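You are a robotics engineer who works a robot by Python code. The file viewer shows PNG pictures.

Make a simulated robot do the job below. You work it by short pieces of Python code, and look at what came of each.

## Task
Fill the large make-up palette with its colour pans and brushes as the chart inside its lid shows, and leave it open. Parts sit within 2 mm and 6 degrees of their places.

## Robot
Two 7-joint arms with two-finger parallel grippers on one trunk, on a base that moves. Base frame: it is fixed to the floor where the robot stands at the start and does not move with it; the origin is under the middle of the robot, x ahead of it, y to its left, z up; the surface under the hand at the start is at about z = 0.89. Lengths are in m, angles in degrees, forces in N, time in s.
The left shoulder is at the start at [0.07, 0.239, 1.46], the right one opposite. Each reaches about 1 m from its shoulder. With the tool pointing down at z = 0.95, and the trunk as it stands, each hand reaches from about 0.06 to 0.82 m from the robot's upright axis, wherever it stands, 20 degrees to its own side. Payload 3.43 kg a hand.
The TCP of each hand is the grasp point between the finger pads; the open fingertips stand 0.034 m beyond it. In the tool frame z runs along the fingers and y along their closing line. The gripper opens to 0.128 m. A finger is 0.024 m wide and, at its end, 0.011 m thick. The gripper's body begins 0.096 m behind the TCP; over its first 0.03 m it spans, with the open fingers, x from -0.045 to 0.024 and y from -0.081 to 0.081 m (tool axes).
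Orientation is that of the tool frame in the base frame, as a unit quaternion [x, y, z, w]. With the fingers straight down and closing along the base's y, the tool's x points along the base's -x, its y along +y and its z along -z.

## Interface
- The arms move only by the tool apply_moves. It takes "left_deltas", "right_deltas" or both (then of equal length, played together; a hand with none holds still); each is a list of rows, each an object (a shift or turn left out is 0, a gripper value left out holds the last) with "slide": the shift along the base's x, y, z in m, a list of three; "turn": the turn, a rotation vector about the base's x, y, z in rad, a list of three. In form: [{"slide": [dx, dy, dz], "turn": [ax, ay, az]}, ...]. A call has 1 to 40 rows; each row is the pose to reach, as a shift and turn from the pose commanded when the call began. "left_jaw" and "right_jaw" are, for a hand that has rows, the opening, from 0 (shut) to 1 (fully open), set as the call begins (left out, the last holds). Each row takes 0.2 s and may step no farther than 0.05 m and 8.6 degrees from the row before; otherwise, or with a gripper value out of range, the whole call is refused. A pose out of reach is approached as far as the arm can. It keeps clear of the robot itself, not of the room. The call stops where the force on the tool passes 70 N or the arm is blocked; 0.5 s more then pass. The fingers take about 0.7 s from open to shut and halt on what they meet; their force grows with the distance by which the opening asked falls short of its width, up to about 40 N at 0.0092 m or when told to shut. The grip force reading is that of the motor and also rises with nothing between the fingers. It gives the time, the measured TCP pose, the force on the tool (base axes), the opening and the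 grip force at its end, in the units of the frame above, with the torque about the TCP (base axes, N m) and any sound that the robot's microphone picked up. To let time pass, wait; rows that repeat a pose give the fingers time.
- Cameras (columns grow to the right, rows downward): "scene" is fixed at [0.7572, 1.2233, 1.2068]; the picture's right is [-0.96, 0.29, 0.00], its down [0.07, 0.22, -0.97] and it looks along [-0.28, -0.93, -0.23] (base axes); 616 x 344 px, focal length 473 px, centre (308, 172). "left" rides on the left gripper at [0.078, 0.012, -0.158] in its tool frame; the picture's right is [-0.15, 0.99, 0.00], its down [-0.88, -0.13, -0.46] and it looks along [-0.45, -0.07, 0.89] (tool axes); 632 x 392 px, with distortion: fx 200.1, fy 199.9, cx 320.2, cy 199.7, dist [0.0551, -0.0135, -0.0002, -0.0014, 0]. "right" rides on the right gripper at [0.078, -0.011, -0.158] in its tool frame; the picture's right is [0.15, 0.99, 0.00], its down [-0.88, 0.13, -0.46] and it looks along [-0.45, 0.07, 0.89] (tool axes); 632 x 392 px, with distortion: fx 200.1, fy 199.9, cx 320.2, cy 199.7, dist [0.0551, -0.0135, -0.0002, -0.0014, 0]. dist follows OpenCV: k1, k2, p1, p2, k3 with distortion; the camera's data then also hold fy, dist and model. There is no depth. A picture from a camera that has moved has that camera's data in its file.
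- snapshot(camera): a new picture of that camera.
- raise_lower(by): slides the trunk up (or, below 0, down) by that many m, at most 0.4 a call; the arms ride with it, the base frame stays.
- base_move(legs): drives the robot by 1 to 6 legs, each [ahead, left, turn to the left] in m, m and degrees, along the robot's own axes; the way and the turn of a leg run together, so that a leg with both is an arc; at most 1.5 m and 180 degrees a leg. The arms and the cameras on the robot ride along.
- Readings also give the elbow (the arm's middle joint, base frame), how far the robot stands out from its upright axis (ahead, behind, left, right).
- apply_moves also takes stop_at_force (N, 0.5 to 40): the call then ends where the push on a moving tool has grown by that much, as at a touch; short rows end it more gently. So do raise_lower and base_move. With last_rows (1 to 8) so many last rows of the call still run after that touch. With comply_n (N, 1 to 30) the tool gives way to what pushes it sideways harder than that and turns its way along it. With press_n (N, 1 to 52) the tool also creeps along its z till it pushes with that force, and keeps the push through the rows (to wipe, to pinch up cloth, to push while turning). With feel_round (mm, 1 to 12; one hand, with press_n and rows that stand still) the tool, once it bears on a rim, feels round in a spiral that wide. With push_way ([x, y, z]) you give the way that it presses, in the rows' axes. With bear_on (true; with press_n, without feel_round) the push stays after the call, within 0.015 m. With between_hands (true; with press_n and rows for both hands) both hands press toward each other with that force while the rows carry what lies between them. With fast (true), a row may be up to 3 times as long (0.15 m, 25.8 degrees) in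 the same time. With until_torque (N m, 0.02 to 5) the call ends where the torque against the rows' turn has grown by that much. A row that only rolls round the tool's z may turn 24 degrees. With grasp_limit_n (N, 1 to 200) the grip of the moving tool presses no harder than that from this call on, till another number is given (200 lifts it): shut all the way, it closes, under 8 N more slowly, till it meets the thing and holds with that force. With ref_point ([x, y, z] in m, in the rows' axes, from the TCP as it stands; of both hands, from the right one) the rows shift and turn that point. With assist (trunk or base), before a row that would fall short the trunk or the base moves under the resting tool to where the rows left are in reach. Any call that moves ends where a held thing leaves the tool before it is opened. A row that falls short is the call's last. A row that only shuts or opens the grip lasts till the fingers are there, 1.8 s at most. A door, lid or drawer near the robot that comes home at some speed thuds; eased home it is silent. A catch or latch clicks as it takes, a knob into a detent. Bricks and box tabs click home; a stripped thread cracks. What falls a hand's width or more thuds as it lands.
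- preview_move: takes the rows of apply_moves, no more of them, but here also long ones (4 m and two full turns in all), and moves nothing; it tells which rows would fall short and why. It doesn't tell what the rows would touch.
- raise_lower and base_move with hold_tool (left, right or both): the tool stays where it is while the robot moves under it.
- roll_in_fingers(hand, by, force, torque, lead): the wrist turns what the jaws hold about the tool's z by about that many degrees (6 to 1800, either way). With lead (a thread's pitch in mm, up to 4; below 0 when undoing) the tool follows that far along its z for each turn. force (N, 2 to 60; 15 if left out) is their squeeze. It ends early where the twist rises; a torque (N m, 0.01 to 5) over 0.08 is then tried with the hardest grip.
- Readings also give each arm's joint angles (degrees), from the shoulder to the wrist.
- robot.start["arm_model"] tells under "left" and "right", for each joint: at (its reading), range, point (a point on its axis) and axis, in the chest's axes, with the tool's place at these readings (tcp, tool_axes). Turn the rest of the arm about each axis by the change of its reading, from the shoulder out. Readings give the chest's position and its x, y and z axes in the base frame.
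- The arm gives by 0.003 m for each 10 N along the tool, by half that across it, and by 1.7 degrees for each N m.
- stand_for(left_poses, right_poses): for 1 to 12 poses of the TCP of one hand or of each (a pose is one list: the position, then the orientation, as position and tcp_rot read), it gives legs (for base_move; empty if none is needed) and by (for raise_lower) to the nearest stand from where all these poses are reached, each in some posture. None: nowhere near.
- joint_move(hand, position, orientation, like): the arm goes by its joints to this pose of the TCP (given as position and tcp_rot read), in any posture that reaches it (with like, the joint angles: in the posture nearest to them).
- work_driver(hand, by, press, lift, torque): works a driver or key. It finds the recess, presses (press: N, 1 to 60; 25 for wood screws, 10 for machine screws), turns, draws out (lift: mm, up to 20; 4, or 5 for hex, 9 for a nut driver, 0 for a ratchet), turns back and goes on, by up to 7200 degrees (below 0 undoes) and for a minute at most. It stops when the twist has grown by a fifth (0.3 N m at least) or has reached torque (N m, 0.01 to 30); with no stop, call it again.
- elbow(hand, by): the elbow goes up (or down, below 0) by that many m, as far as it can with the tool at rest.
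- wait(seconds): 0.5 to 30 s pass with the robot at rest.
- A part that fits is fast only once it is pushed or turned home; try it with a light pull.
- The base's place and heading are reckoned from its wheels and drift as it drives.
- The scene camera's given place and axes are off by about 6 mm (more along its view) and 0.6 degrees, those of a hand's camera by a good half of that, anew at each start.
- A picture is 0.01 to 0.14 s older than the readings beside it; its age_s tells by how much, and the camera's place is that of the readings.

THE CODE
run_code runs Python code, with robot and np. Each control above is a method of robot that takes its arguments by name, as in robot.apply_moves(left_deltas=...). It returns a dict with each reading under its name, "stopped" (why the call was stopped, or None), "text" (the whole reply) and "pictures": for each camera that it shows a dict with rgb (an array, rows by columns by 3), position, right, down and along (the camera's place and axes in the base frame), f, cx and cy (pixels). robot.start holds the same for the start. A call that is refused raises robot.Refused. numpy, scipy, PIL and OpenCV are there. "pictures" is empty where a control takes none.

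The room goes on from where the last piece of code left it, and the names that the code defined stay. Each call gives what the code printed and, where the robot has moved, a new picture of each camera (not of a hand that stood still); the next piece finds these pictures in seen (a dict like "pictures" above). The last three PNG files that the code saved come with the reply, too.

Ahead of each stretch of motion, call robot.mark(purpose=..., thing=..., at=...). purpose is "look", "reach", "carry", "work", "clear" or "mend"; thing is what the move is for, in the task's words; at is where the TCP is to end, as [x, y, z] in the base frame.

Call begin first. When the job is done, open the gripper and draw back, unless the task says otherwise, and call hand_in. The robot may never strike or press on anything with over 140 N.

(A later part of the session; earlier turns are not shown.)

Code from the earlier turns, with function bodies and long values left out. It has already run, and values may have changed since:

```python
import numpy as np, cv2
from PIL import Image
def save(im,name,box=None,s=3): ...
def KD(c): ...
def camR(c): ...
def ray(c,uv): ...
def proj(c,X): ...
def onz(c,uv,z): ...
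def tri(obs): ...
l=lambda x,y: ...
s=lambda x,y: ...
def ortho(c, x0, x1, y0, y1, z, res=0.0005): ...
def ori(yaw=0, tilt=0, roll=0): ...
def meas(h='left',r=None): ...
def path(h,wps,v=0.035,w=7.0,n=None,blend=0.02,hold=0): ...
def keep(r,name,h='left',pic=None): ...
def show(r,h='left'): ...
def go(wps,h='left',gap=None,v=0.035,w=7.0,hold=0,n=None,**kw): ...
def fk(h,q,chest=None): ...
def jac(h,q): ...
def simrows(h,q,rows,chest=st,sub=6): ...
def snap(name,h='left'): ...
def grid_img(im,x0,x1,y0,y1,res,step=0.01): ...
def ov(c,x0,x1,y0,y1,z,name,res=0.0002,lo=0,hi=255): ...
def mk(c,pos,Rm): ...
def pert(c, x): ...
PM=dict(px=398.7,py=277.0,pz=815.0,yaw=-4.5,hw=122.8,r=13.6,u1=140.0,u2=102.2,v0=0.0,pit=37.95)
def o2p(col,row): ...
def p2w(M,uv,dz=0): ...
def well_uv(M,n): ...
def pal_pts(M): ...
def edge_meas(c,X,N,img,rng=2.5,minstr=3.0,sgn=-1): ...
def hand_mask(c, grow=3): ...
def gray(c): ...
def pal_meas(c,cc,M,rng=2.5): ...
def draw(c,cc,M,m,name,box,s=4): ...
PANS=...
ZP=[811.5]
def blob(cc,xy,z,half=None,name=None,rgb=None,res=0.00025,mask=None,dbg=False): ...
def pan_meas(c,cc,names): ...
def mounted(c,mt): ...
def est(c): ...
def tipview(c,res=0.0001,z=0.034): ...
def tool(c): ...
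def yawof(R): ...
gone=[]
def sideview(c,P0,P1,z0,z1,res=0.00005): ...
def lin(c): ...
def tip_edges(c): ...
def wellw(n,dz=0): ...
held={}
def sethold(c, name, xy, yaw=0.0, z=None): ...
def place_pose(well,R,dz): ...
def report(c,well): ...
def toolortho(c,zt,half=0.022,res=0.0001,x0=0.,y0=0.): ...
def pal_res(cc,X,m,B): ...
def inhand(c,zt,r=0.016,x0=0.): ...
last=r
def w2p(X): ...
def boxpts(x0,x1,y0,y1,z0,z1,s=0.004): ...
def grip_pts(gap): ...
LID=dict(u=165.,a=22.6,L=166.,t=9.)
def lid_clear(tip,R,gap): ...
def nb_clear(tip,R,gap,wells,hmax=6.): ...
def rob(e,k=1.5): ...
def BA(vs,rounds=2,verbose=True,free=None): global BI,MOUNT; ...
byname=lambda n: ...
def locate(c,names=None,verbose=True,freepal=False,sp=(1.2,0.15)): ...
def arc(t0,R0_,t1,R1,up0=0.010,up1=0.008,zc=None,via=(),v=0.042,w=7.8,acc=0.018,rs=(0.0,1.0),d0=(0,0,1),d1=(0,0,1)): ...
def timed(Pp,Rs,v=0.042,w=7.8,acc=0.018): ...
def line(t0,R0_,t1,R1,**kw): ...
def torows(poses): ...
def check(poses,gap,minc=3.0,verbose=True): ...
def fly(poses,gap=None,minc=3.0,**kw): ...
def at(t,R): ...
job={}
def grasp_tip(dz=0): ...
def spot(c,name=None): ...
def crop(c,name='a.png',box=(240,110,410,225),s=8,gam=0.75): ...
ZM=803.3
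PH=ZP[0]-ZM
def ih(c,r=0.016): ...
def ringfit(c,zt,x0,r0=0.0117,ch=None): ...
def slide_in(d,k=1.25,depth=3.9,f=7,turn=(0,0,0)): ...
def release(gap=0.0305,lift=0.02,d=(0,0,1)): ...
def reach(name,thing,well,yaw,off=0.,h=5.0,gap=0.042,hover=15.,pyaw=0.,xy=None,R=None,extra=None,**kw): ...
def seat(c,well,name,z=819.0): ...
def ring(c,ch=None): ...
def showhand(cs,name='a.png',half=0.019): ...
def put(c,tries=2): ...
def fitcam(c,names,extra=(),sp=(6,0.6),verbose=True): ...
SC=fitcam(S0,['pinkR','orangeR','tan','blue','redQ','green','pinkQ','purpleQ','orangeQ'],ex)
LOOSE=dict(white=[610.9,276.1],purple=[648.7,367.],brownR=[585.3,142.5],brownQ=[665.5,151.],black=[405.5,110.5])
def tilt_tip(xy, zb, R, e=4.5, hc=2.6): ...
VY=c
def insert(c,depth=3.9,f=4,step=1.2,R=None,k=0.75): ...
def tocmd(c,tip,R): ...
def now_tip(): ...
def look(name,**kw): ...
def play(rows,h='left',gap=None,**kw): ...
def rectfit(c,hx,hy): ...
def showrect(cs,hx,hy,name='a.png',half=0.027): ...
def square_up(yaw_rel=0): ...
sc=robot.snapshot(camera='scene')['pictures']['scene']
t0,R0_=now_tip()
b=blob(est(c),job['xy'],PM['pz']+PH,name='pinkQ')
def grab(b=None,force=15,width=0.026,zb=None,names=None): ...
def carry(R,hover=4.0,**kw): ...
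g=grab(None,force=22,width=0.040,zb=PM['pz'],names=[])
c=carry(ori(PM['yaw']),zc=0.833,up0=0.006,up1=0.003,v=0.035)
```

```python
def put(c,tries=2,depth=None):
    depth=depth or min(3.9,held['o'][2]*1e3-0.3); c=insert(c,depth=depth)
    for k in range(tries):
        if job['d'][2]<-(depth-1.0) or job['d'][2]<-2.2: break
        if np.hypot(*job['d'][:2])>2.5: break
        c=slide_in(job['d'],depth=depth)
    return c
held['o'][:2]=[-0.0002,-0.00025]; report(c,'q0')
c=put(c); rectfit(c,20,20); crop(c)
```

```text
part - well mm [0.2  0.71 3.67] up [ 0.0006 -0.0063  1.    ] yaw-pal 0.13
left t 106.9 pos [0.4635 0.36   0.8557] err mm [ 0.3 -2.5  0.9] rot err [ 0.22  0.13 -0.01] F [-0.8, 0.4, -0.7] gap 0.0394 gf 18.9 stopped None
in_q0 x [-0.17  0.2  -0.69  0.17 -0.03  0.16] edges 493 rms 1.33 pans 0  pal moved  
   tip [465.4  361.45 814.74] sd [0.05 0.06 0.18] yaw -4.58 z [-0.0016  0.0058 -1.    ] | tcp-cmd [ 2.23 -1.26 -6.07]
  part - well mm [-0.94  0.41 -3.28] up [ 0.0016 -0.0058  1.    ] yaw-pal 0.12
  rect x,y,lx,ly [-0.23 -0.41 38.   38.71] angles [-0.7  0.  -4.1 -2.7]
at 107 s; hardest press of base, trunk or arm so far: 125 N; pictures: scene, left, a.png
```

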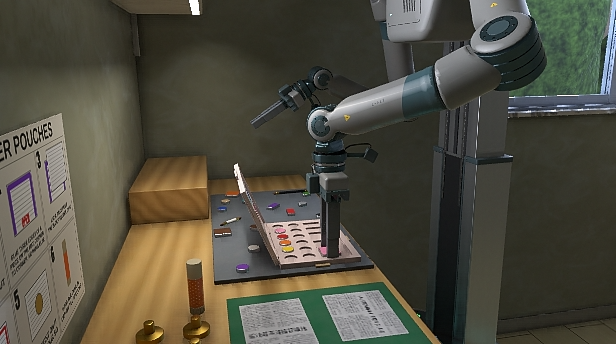

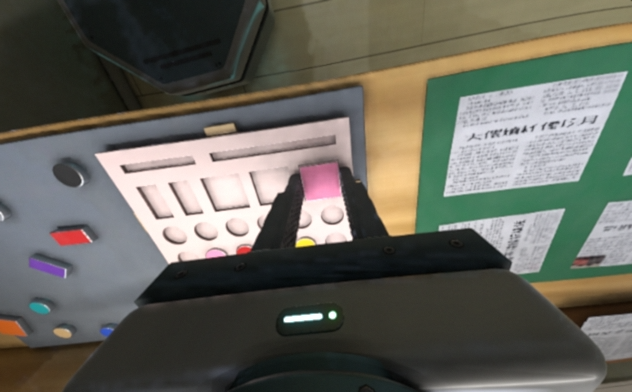

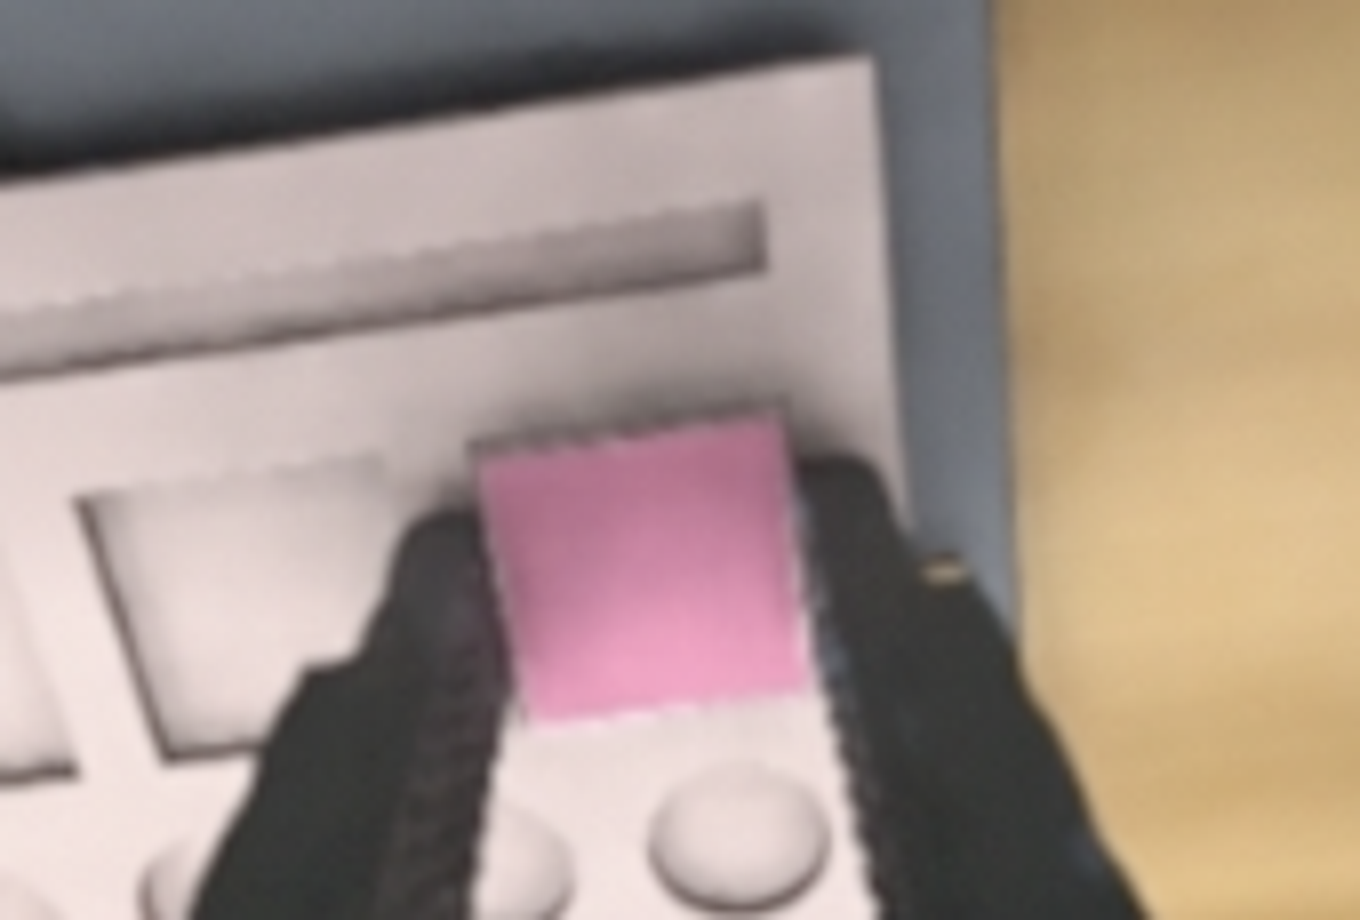

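```python
release(gap=0.046,lift=0.018)
c=reach('purpleQ','purple oblong colour pan','q4',45.0,off=0,h=3.2,gap=0.036,pyaw=45,zc=0.84)
b=spot(c); crop(c)
for w_,n_ in(('a1','yellow'),('a2','orangeR'),('a3','redR'),('a4','pinkR'),('q0','pinkQ')): seat(c,w_,n_)
```

```text
left t 108.6 pos [0.4638 0.3633 0.874 ] err mm [0.6 0.8 1.2] rot err [-0.02  0.02  0.22] F [1.2, -0.3, 0.1] gap 0.0457 gf 0.0 stopped None
rows 12 lid min 51.8 at 6 end 129.6 | every row is in reach | q end [ 33.   8. -63.  84.  33. -93. 104.] elbow z min 1.11 y 0.27 0.57
left t 112.1 pos [ 0.5046 -0.0109  0.8635] err mm [ 0.2 -2.8  1.9] rot err [ 0.16  0.08 -0.08] F [1.0, 0.3, -0.4] gap 0.0365 gf 0.1 stopped None
over_purpleQ x [ 0.62 -2.6   1.25 -0.19 -0.08 -0.12] edges 274 rms 1.39 pans 4 0.29 pal moved [-0.06  0.75 -0.26] 
   tip [506.04 -11.74 823.11] sd [0.19 0.13 0.24] yaw 44.67 z [-0.0012 -0.0005 -1.    ] | tcp-cmd [ 1.72 -3.67 -4.46]
purpleQ seen at [506.32  -9.17] map [506.58  -9.31] area 640 a2 44.54 a4 -0.33
a1 yellow not seen
a2 orangeR not seen
a3 redR not seen
a4 pinkR not seen
q0 pinkQ not seen
at 112 s; hardest press of base, trunk or arm so far: 125 N; pictures: scene, left, a.png
```

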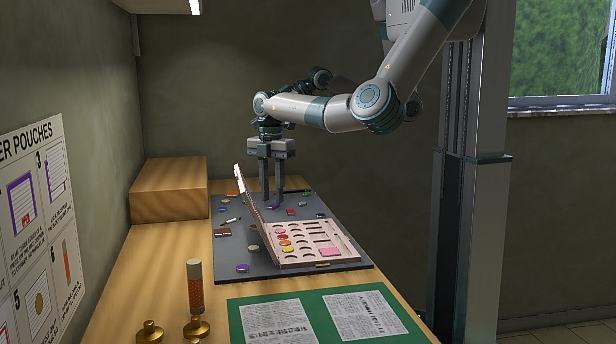

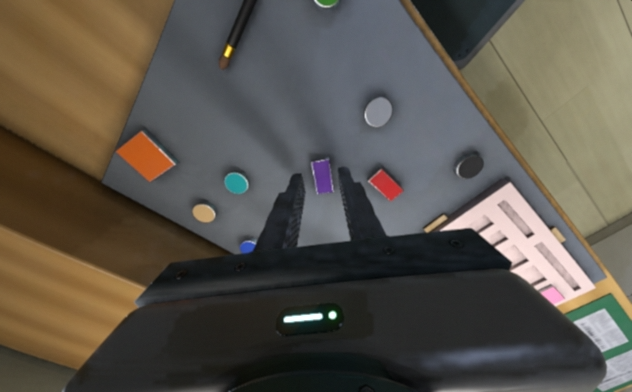

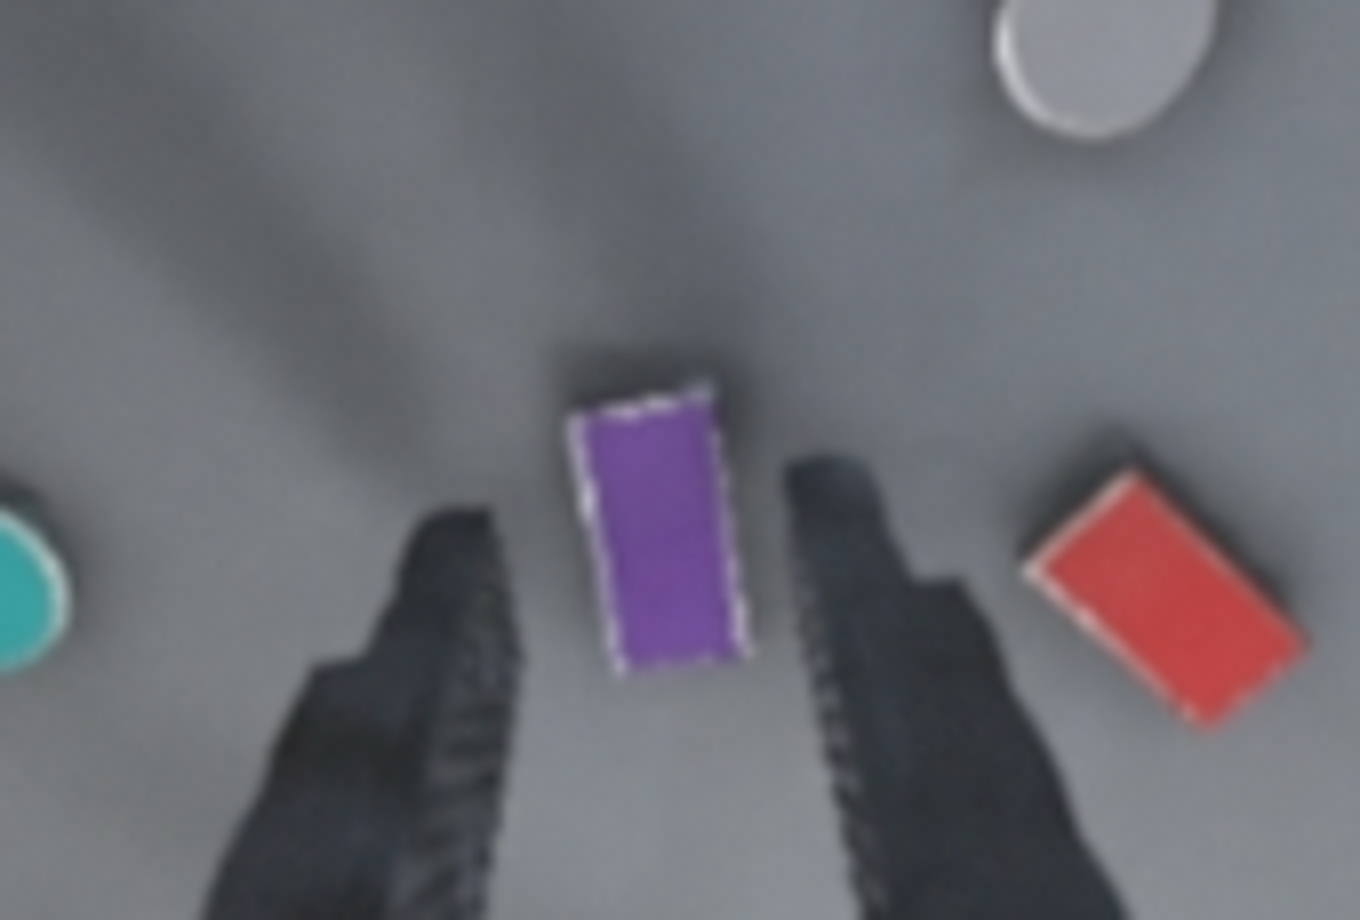

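```python
job['R']=ori(44.7)
g=grab(b,force=20,width=0.020); square_up(); r1=rectfit(g,20,10)
c=carry(ori(PM['yaw']),zc=0.838); r2=rectfit(c,20,10); showrect([g,c],20,10)
```

```text
rows 3 lid min 125.5 at 2 end 125.5 | every row is in reach | q end [ 33.   8. -64.  82.  32. -90. 103.] elbow z min 1.109 y 0.27 0.27
left t 113.1 pos [ 0.5035 -0.0067  0.8476] err mm [-1.1 -1.2  2.6] rot err [0.26 0.14 0.15] F [-0.2, -0.2, -0.2] gap 0.0365 gf 0.0 stopped None
left t 114.4 pos [ 0.5039 -0.0067  0.8477] err mm [-0.7 -1.2  2.7] rot err [0.3  0.03 0.15] F [-0.5, -0.2, 0.1] gap 0.019 gf 18.4 stopped None
grip_purpleQ x [ 0.83 -2.54  0.23 -0.12 -0.01 -0.19] edges 268 rms 1.42 pans 4 0.36 pal moved  
   tip [506.41  -8.12 806.73] sd [0.08 0.1  0.09] yaw 44.67 z [ 0.0007 -0.0002 -1.    ] | tcp-cmd [ 1.79 -2.61 -4.23]
held [ 0.81 -0.68  3.43]
  rect x,y,lx,ly [ 0.31  0.14 36.5  16.25] angles [-1.7 -0.4 -0.7 -0.1]
rows 10 lid min 79.4 at 5 end 91.0 | every row is in reach | q end [ 34.  36. -72. 104.  43. -83.  59.] elbow z min 1.11 y 0.27 0.47
left t 117.8 pos [0.4503 0.1817 0.862 ] err mm [ 0.2 -0.9  1.6] rot err [ 0.03 -0.18  0.43] F [0.0, 0.3, -0.3] gap 0.019 gf 18.6 stopped None
hover_q4 x [ 0.19  1.57 -0.88 -0.02  0.01 -0.28] edges 494 rms 1.19 pans 0  pal moved  
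   tip [451.61 181.34 820.95] sd [0.05 0.06 0.17] yaw -4.86 z [ 0.0046 -0.0007 -1.    ] | tcp-cmd [ 1.31 -1.26 -5.49]
  part - well mm [-0.31  1.32  2.73] up [-0.0046  0.0007  1.    ] yaw-pal 0.09
  rect x,y,lx,ly [ 0.82  0.02 36.34 16.62] angles [-2.1  1.4  4.  -0. ]
at 118 s; hardest press of base, trunk or arm so far: 125 N; pictures: scene, left, a.png
```

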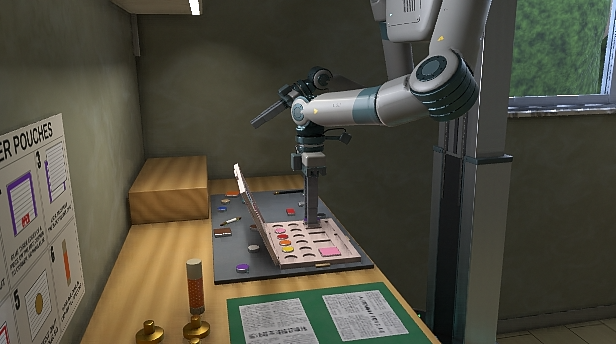

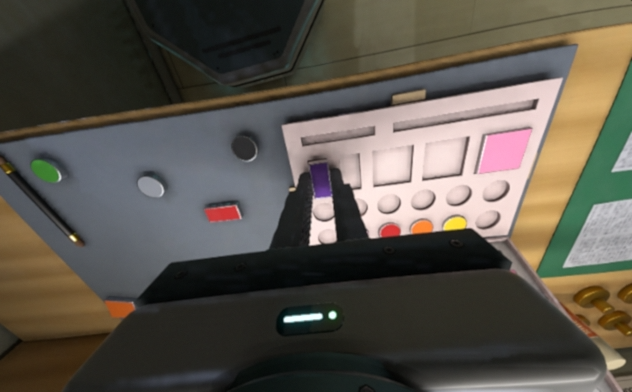

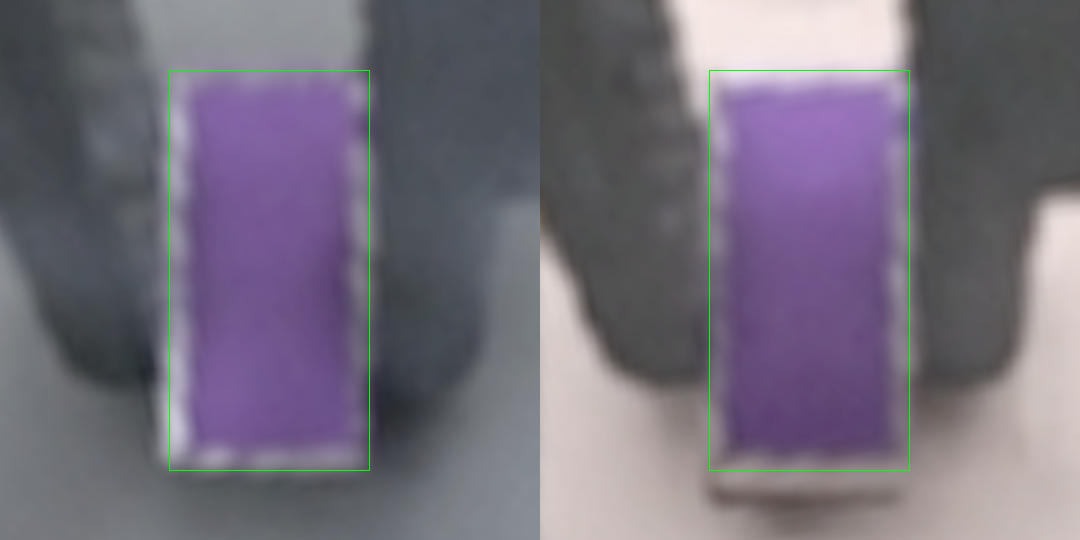

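```python
held['o'][0]=0.0005; report(c,'q4')
c=put(c); rectfit(c,20,10); crop(c)
```

```text
part - well mm [-0.    1.3   2.73] up [-0.0046  0.0007  1.    ] yaw-pal 0.09
left t 119.5 pos [0.4507 0.1805 0.8592] err mm [0. 0. 0.] rot err [0. 0. 0.] F [-0.2, 0.3, 1.0] gap 0.019 gf 18.9 stopped stopped in row 5 (left hand): the force on the tool changed by as much as was asked; the commanded pose now lies on the row's line, as far along as the tool got
in_q4 x [-0.09  1.08 -1.   -0.05 -0.05 -0.27] edges 496 rms 1.22 pans 0  pal moved  
   tip [452.23 179.98 817.24] sd [0.05 0.05 0.18] yaw -4.87 z [ 0.0046 -0.001  -1.    ] | tcp-cmd [ 1.37 -0.49 -7.96]
  part - well mm [ 0.62 -0.07 -0.98] up [-0.0046  0.001   1.    ] yaw-pal 0.08
left t 121.1 pos [0.4492 0.1796 0.8574] err mm [-0.7 -1.   0.4] rot err [ 0.02 -0.24  0.45] F [-0.2, 0.3, -0.5] gap 0.019 gf 18.4 stopped None
in_q4 x [-1.25  1.01  0.04 -0.02 -0.06 -0.26] edges 496 rms 1.46 pans 0  pal moved  
   tip [451.89 180.26 815.54] sd [0.05 0.05 0.17] yaw -4.86 z [ 0.0042 -0.0009 -1.    ] | tcp-cmd [ 1.82 -0.3  -7.5 ]
  part - well mm [ 0.28  0.21 -2.67] up [-0.0042  0.0009  1.    ] yaw-pal 0.1
  rect x,y,lx,ly [ 0.81 -0.13 36.43 16.43] angles [-2.1 -0.4  1.3  0.2]
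at 121 s; hardest press of base, trunk or arm so far: 125 N; pictures: scene, left, a.png
```

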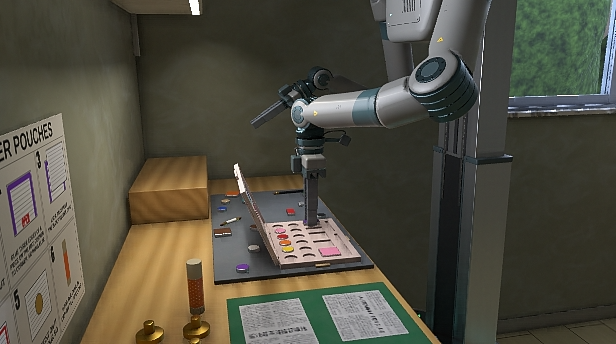

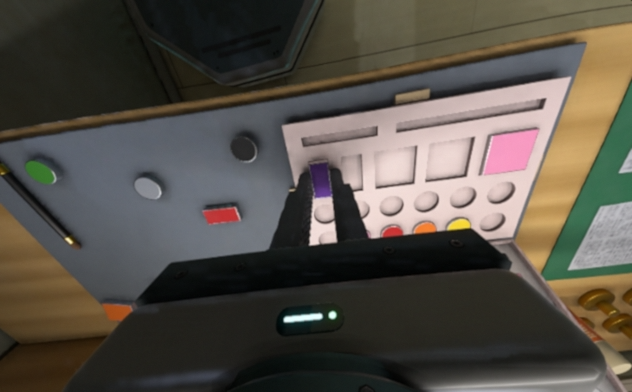

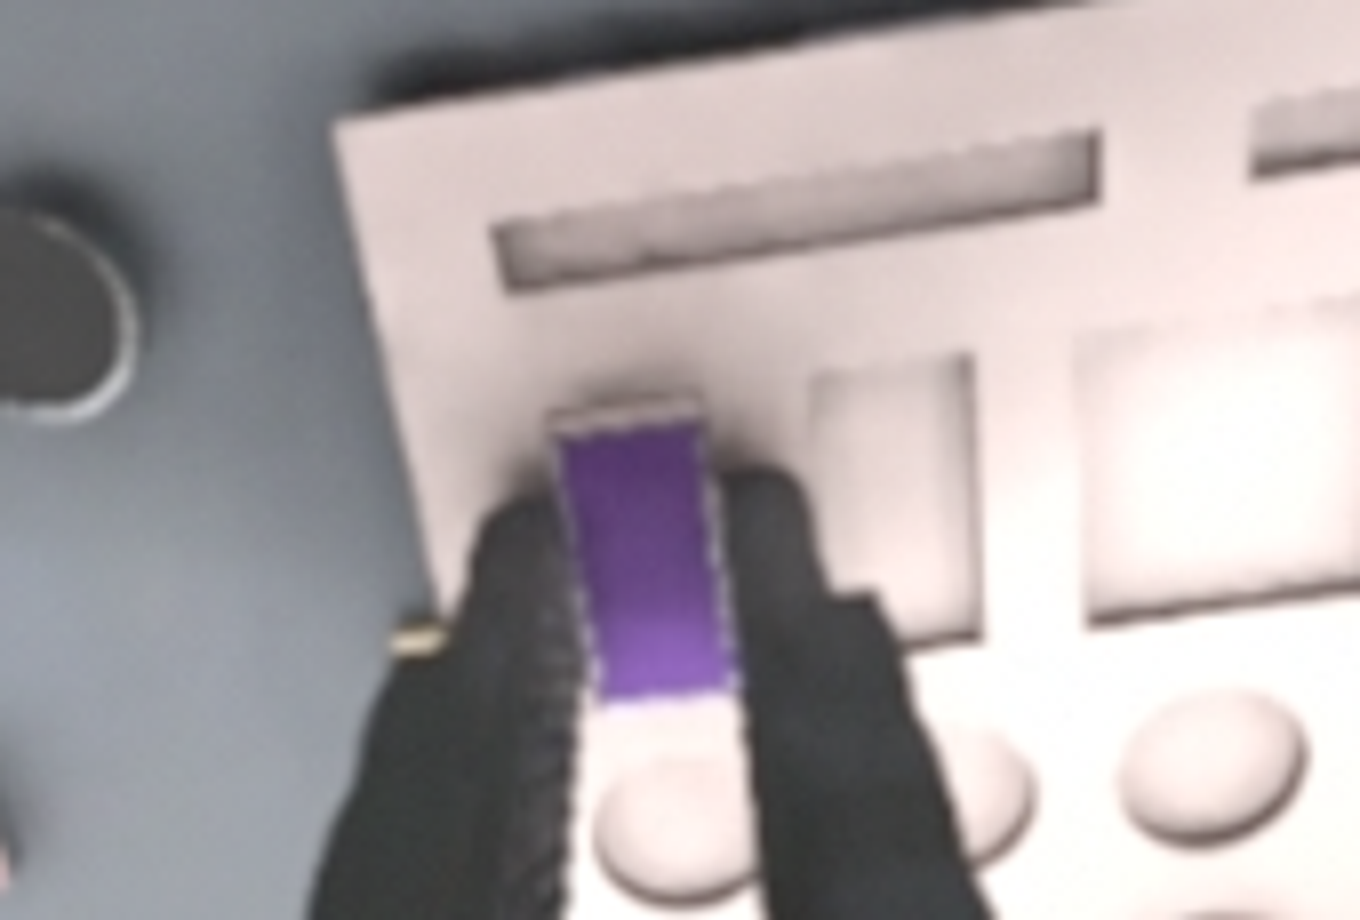

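```python
ov(est(VY),0.56,0.70,0.04,0.19,ZP[0]*1e-3,'a.png',res=0.000125,hi=190)
for n in ('brownQ','brownR'): print(n,blob(est(VY),LOOSE[n],ZP[0],name=n))
```

```text
brownQ None
brownR None
at 121 s; hardest press of base, trunk or arm so far: 125 N; pictures: a.png
```

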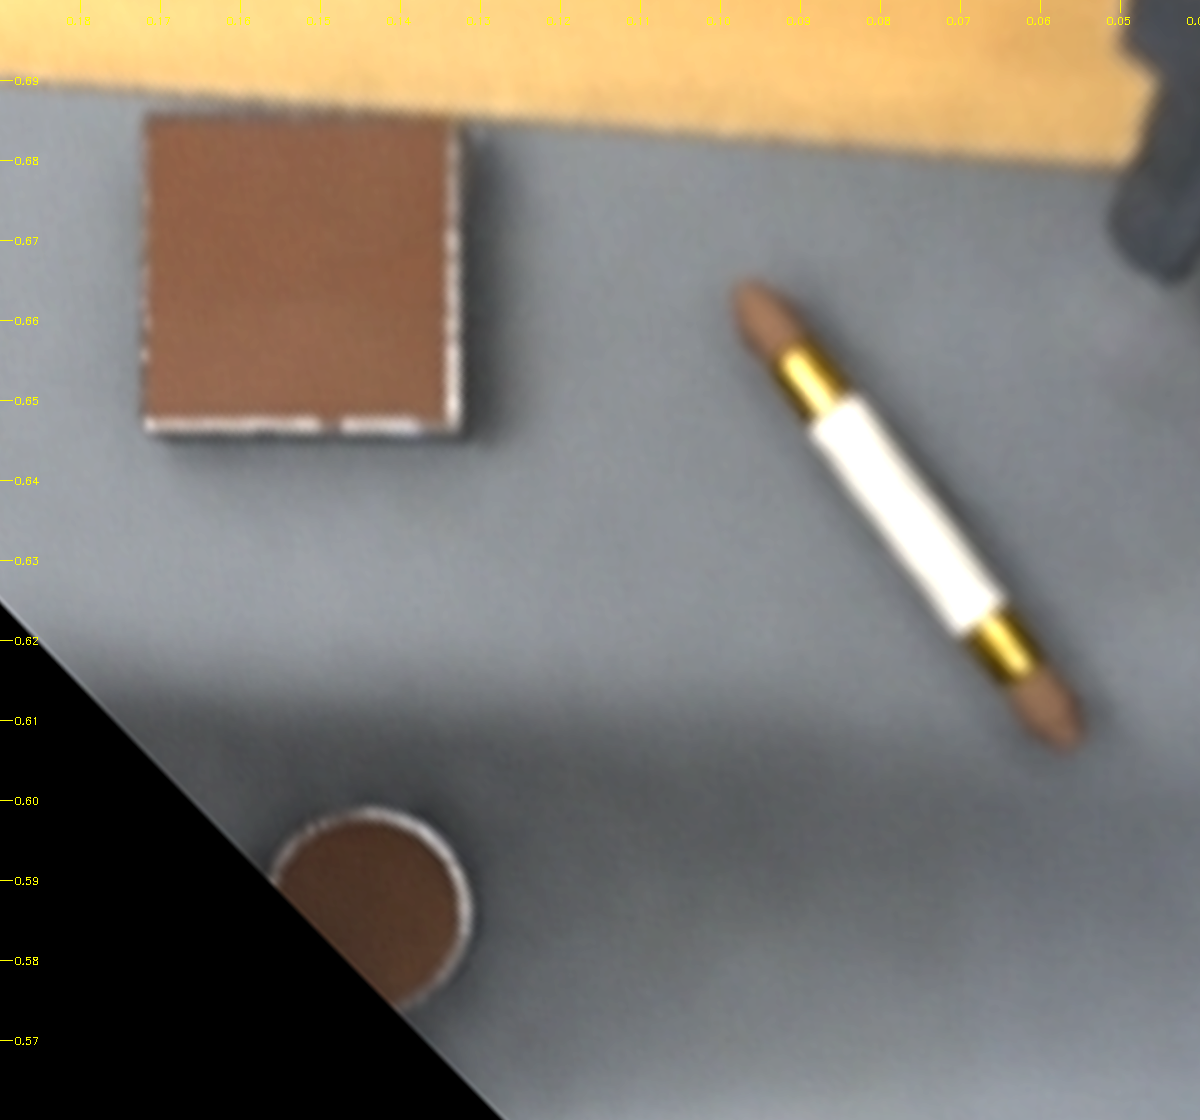

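```python
LOOSE.update(brownQ=[665.9,152.25],brownR=[586.1,143.9],short=[636.6,76.4]); PANS.pop('brownQ')
release(gap=0.026,lift=0.018)
c=reach('brownQ','brown square colour pan','q2',-0.3,off=-5,h=3.2,gap=0.054,pyaw=-0.3,xy=LOOSE['brownQ'],up1=0.02,via=[(0.50,0.10,0.862),(0.59,0.05,0.868),(0.672,0.075,0.868),(0.674,0.152,0.864)])
crop(c)
```

```text
left t 123.0 pos [0.4483 0.1799 0.8742] err mm [-1.6 -0.7 -0.8] rot err [-0.09 -0.12  0.45] F [0.2, -0.1, 0.6] gap 0.0266 gf 0.1 stopped None
rows 12 lid min 10.2 at 11 end 10.2 | every row is in reach | q end [ 49.  16. -67.  58.  52. -77.  38.] elbow z min 1.163 y 0.3 0.46
left t 126.0 pos [0.6693 0.1518 0.8627] err mm [ 0.2 -0.7 -0.3] rot err [-0.22 -0.21 -0.04] F [0.3, -0.6, -0.4] gap 0.0546 gf 0.0 stopped None
over_brownQ x [-0.06  0.09  0.63 -0.05 -0.01 -0.01] edges 18 rms 0.86 pans 3 0.05 pal moved [ 0.27 -0.49 -0.09] 
   tip [671.   152.48 821.8 ] sd [0.37 0.37 0.57] yaw -0.25 z [ 0.0007 -0.0043 -1.    ] | tcp-cmd [ 1.89  0.11 -7.21]
at 126 s; hardest press of base, trunk or arm so far: 125 N; pictures: scene, left, a.png
```

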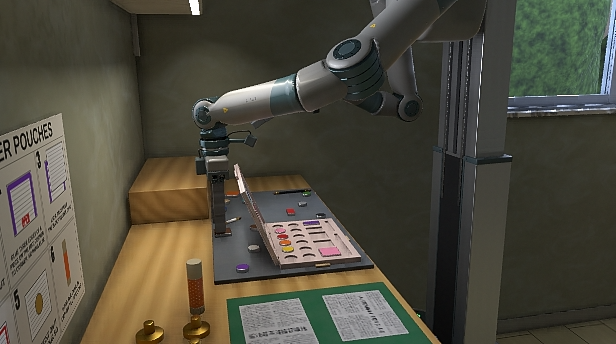

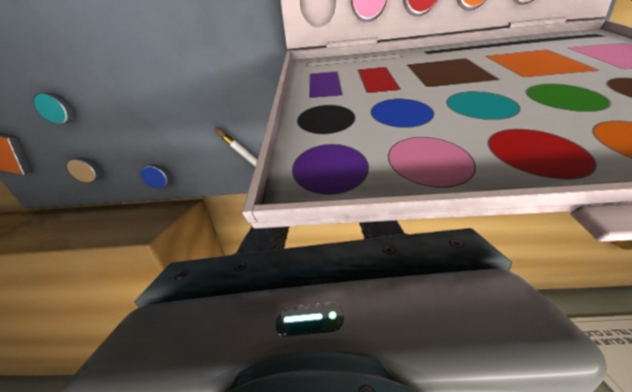

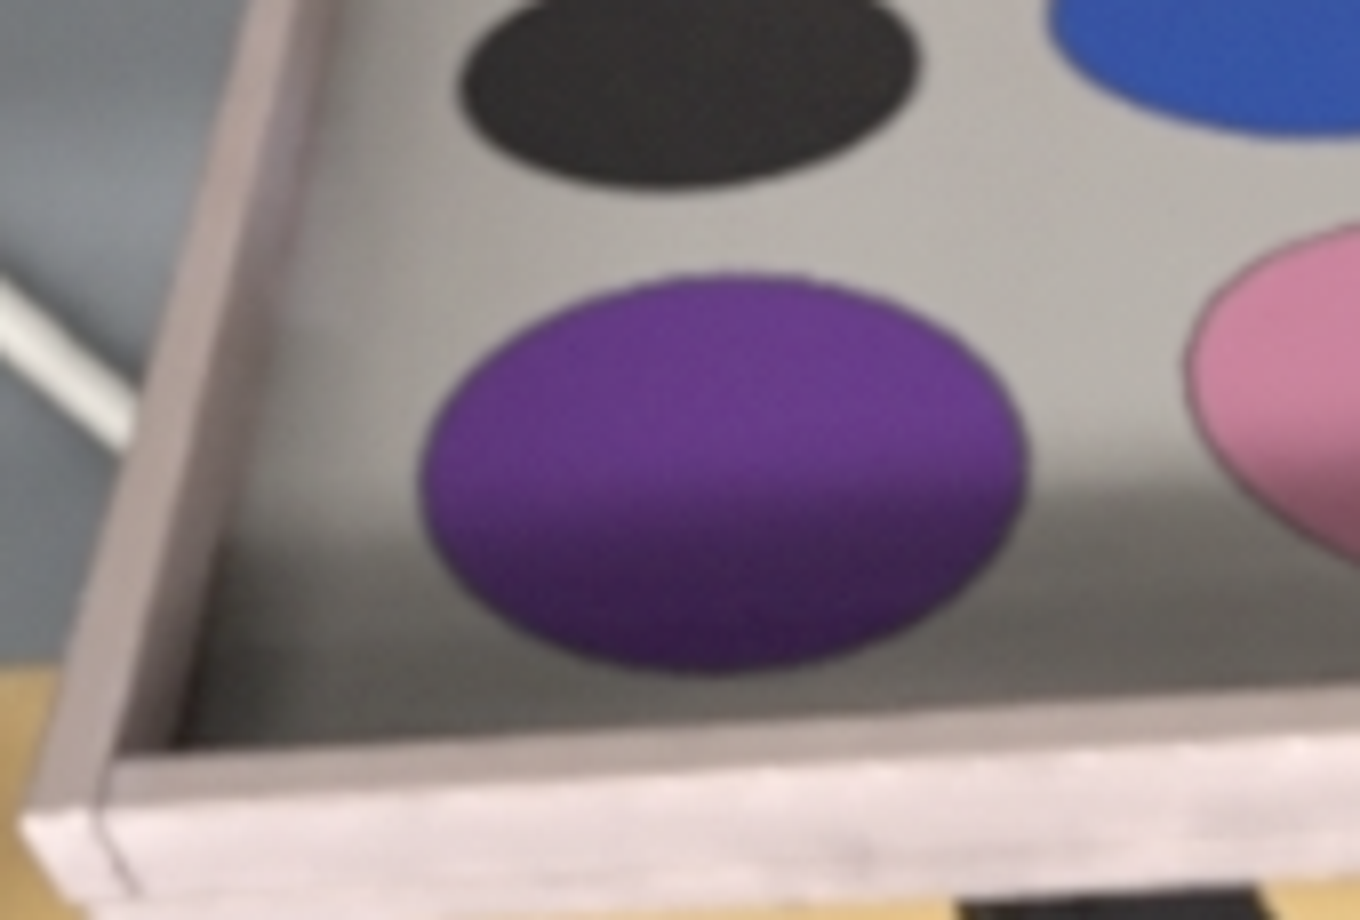

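```python
def lidpt(s_,n_,v):
    a=np.radians(LID['a']); return p2w(PM,[LID['u']+s_*np.sin(a)+n_*np.cos(a),v],s_*np.cos(a)-n_*np.sin(a))[0]
im=cv2.resize(c['rgb'],None,fx=2,fy=2,interpolation=cv2.INTER_CUBIC)
for v in(-122.5,-60,-22,0,22):
    for s_,n_ in((0,0),(LID['L'],0),(LID['L'],LID['t'])):
        p=proj(est(c),lidpt(s_,n_,v))[0]; cv2.circle(im,(int(p[0]*2+.5),int(p[1]*2+.5)),3,(0,255,0),-1)
Image.fromarray(im).save('b.png')
g=grab(None,force=22,width=0.040); square_up()
c=carry(ori(PM['yaw']),up0=0.035,via=[(0.674,0.15,0.866),(0.672,0.075,0.868),(0.59,0.05,0.868),(0.49,0.11,0.86),(0.459,0.255,0.84)],v=0.038); r2=rectfit(c,20,20); showrect([c],20,20)
```

```text
rows 3 lid min 9.4 at 0 end 9.5 | every row is in reach | q end [ 49.  15. -67.  55.  52. -75.  36.] elbow z min 1.193 y 0.32 0.33
left t 127.1 pos [0.6696 0.1518 0.848 ] err mm [ 0.6 -0.3  0.3] rot err [-0.15 -0.1  -0.03] F [1.0, 0.7, -0.9] gap 0.0546 gf 0.2 stopped None
left t 129.1 pos [0.6682 0.1503 0.8471] err mm [-0.8 -1.8 -0.6] rot err [ 0.19 -0.11  0.08] F [-0.5, 0.2, 0.2] gap 0.0392 gf 19.4 stopped None
grip_brownQ x [-0.27 -0.25  0.1  -0.03  0.06  0.12] edges 14 rms 0.62 pans 3 0.05 pal moved  
   tip [670.57 150.95 805.86] sd [0.12 0.1  0.37] yaw -0.25 z [-0.0009  0.0023 -1.    ] | tcp-cmd [ 1.59 -1.24 -7.85]
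held [4.67 1.27 2.57]
rows 15 lid min 10.1 at 0 end 87.1 | every row is in reach | q end [ 33.  44. -70. 103.  47. -78.  51.] elbow z min 1.165 y 0.3 0.52
left t 132.6 pos [0.4604 0.2578 0.8618] err mm [-0.8 -0.2 -1.4] rot err [ 0.32 -0.34  0.13] F [-0.4, -0.3, 0.7] gap 0.0392 gf 19.2 stopped None
hover_q2 x [ 0.22 -0.41 -0.38 -0.11 -0.03 -0.37] edges 404 rms 1.13 pans 0  pal moved  
   tip [463.59 257.31 819.74] sd [0.04 0.06 0.09] yaw -5.29 z [ 0.0046  0.0055 -1.    ] | tcp-cmd [ 2.27 -0.92 -9.46]
  part - well mm [0.85 0.54 2.37] up [-0.0046 -0.0055  1.    ] yaw-pal -0.25
  rect x,y,lx,ly [ 7.29 -0.11 36.27 35.49] angles [-0.  -0.4 -0.7 -1.6]
at 133 s; hardest press of base, trunk or arm so far: 125 N; pictures: scene, left, b.png, a.png
```

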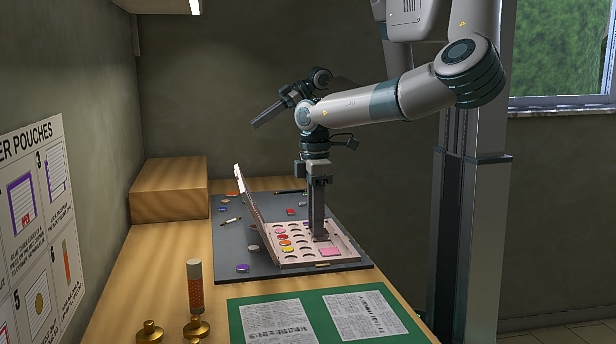

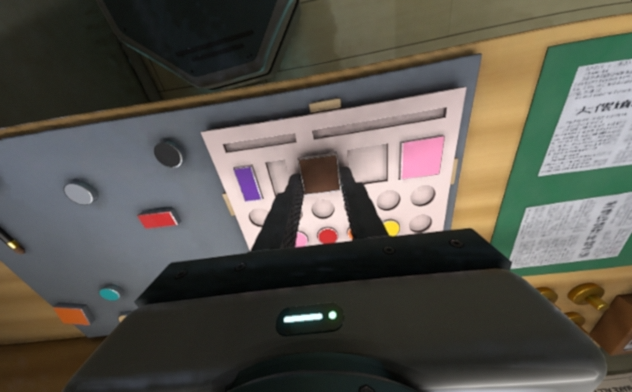

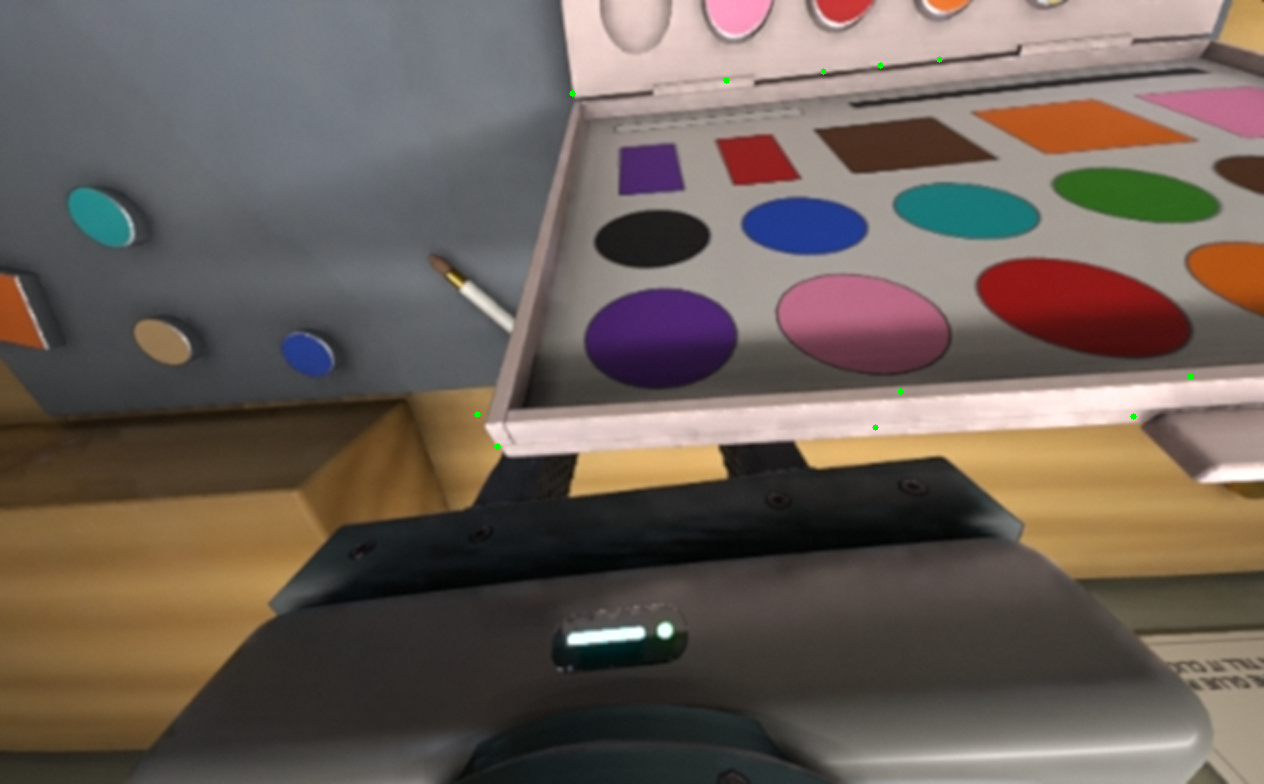

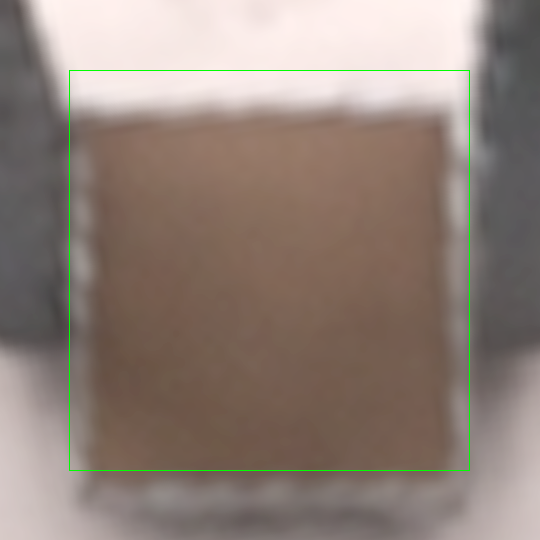

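```python
sc=robot.snapshot(camera='scene')['pictures']['scene']; S_=mk(sc,SC['position'],camR(SC))
box=(298,218,346,260); k=28
im=cv2.resize((255*(sc['rgb']/255.)**0.7).astype(np.uint8)[box[1]:box[3],box[0]:box[2]],None,fx=k,fy=k,interpolation=cv2.INTER_NEAREST)
t,R=tool(c)
def dl(A,B,col):
    a,b_=((proj(S_,[A,B])-box[:2]+0.5)*k).astype(int); cv2.line(im,tuple(a),tuple(b_),col,1)
for z in(held['o'][2],held['o'][2]-0.009):
    cs=[t+R.apply([0.0073+sx*0.02,sy*0.02,z]) for sx,sy in((1,1),(-1,1),(-1,-1),(1,-1))]
    for i in range(4): dl(cs[i],cs[(i+1)%4],(0,255,0))
cs=[t+R.apply([sx*0.012,0.0306,z]) for sx,z in((1,0),(-1,0),(-1,-0.03),(1,-0.03))]
for i in range(4): dl(cs[i],cs[(i+1)%4],(255,255,0))
cs=[p2w(PM,well_uv(PM,'q0')+[sx*20,sy*20],4.2)[0] for sx,sy in((1,1),(-1,1),(-1,-1),(1,-1))]
for i in range(4): dl(cs[i],cs[(i+1)%4],(0,255,255))
Image.fromarray(im).save('a.png'); crop(c,'b.png',(280,135,365,210),14,0.6)
```

```text
at 133 s; hardest press of base, trunk or arm so far: 125 N; pictures: a.png, b.png
```

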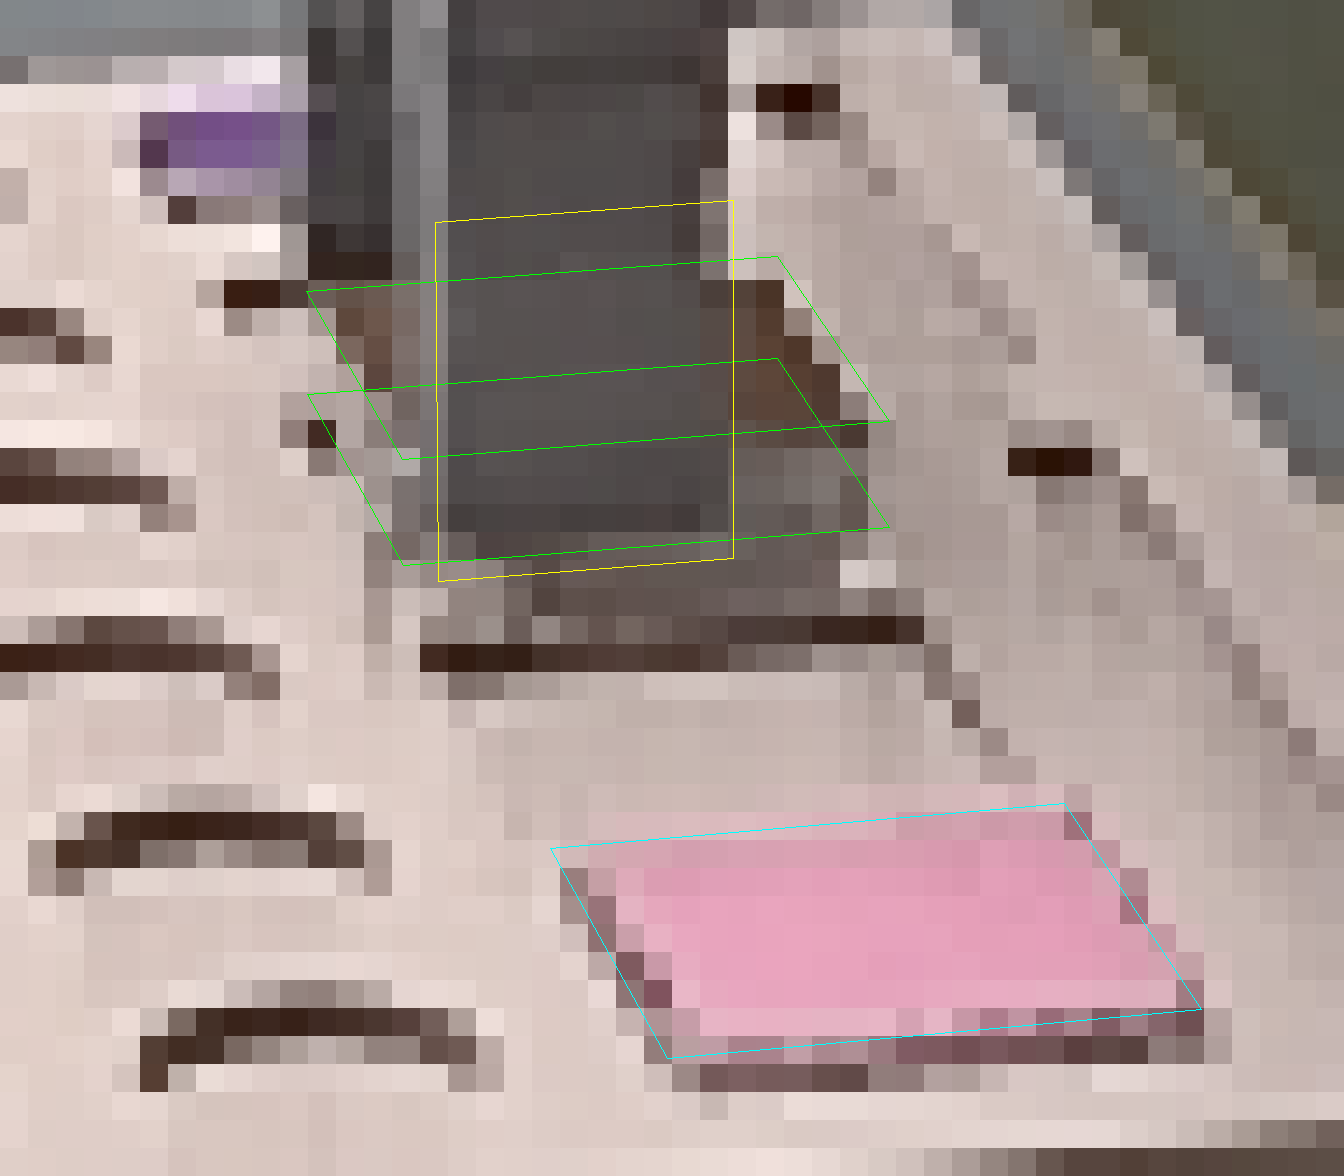

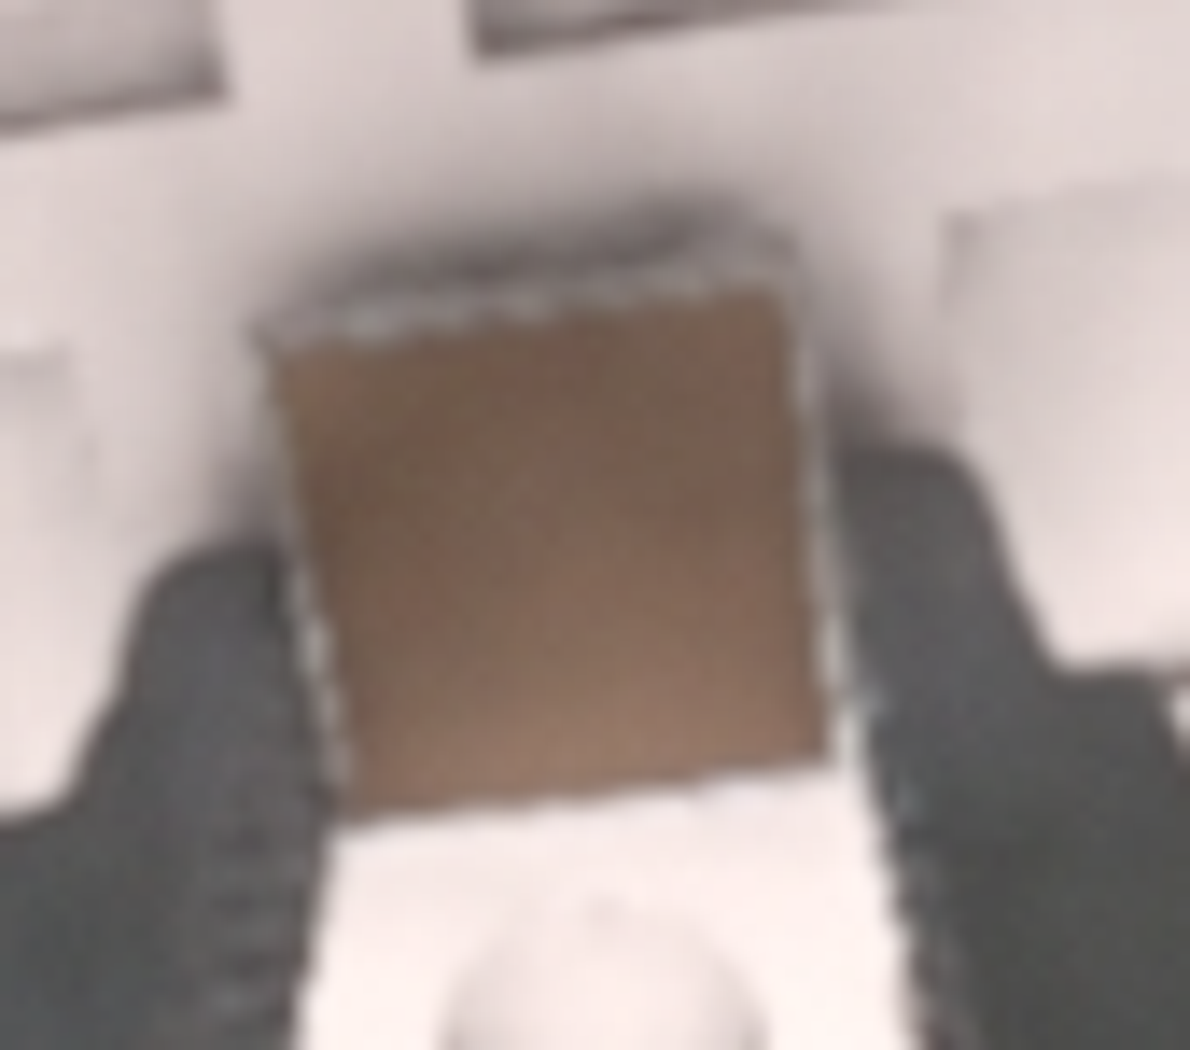

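```python
held['o'][:]=[0.0065,-0.00015,0.0046]; d=report(c,'q2')
c=slide_in(d,k=1.0,depth=3.8,f=5); rectfit(c,20,20); showrect([c],20,20)
```

```text
part - well mm [-0.96  0.72  0.33] up [-0.0046 -0.0055  1.    ] yaw-pal -0.25
left t 134.0 pos [0.4612 0.2568 0.8602] err mm [-0.9 -0.5  1.1] rot err [ 0.21 -0.33  0.13] F [0.5, -0.9, 2.6] gap 0.0392 gf 19.3 stopped None
in_q2 x [ 0.95 -0.46 -0.93  0.08 -0.12 -0.4 ] edges 411 rms 1.54 pans 0  pal moved  
   tip [463.88 257.01 817.98] sd [0.04 0.06 0.09] yaw -5.26 z [ 0.0033  0.006  -1.    ] | tcp-cmd [ 1.64 -0.52 -7.1 ]
  part - well mm [-0.68  0.41 -1.43] up [-0.0033 -0.006   1.    ] yaw-pal -0.22
  rect x,y,lx,ly [ 6.68 -0.18 36.33 35.84] angles [-0.4 -0.2 -1.2 -0.1]
at 134 s; hardest press of base, trunk or arm so far: 125 N; pictures: scene, a.png
```

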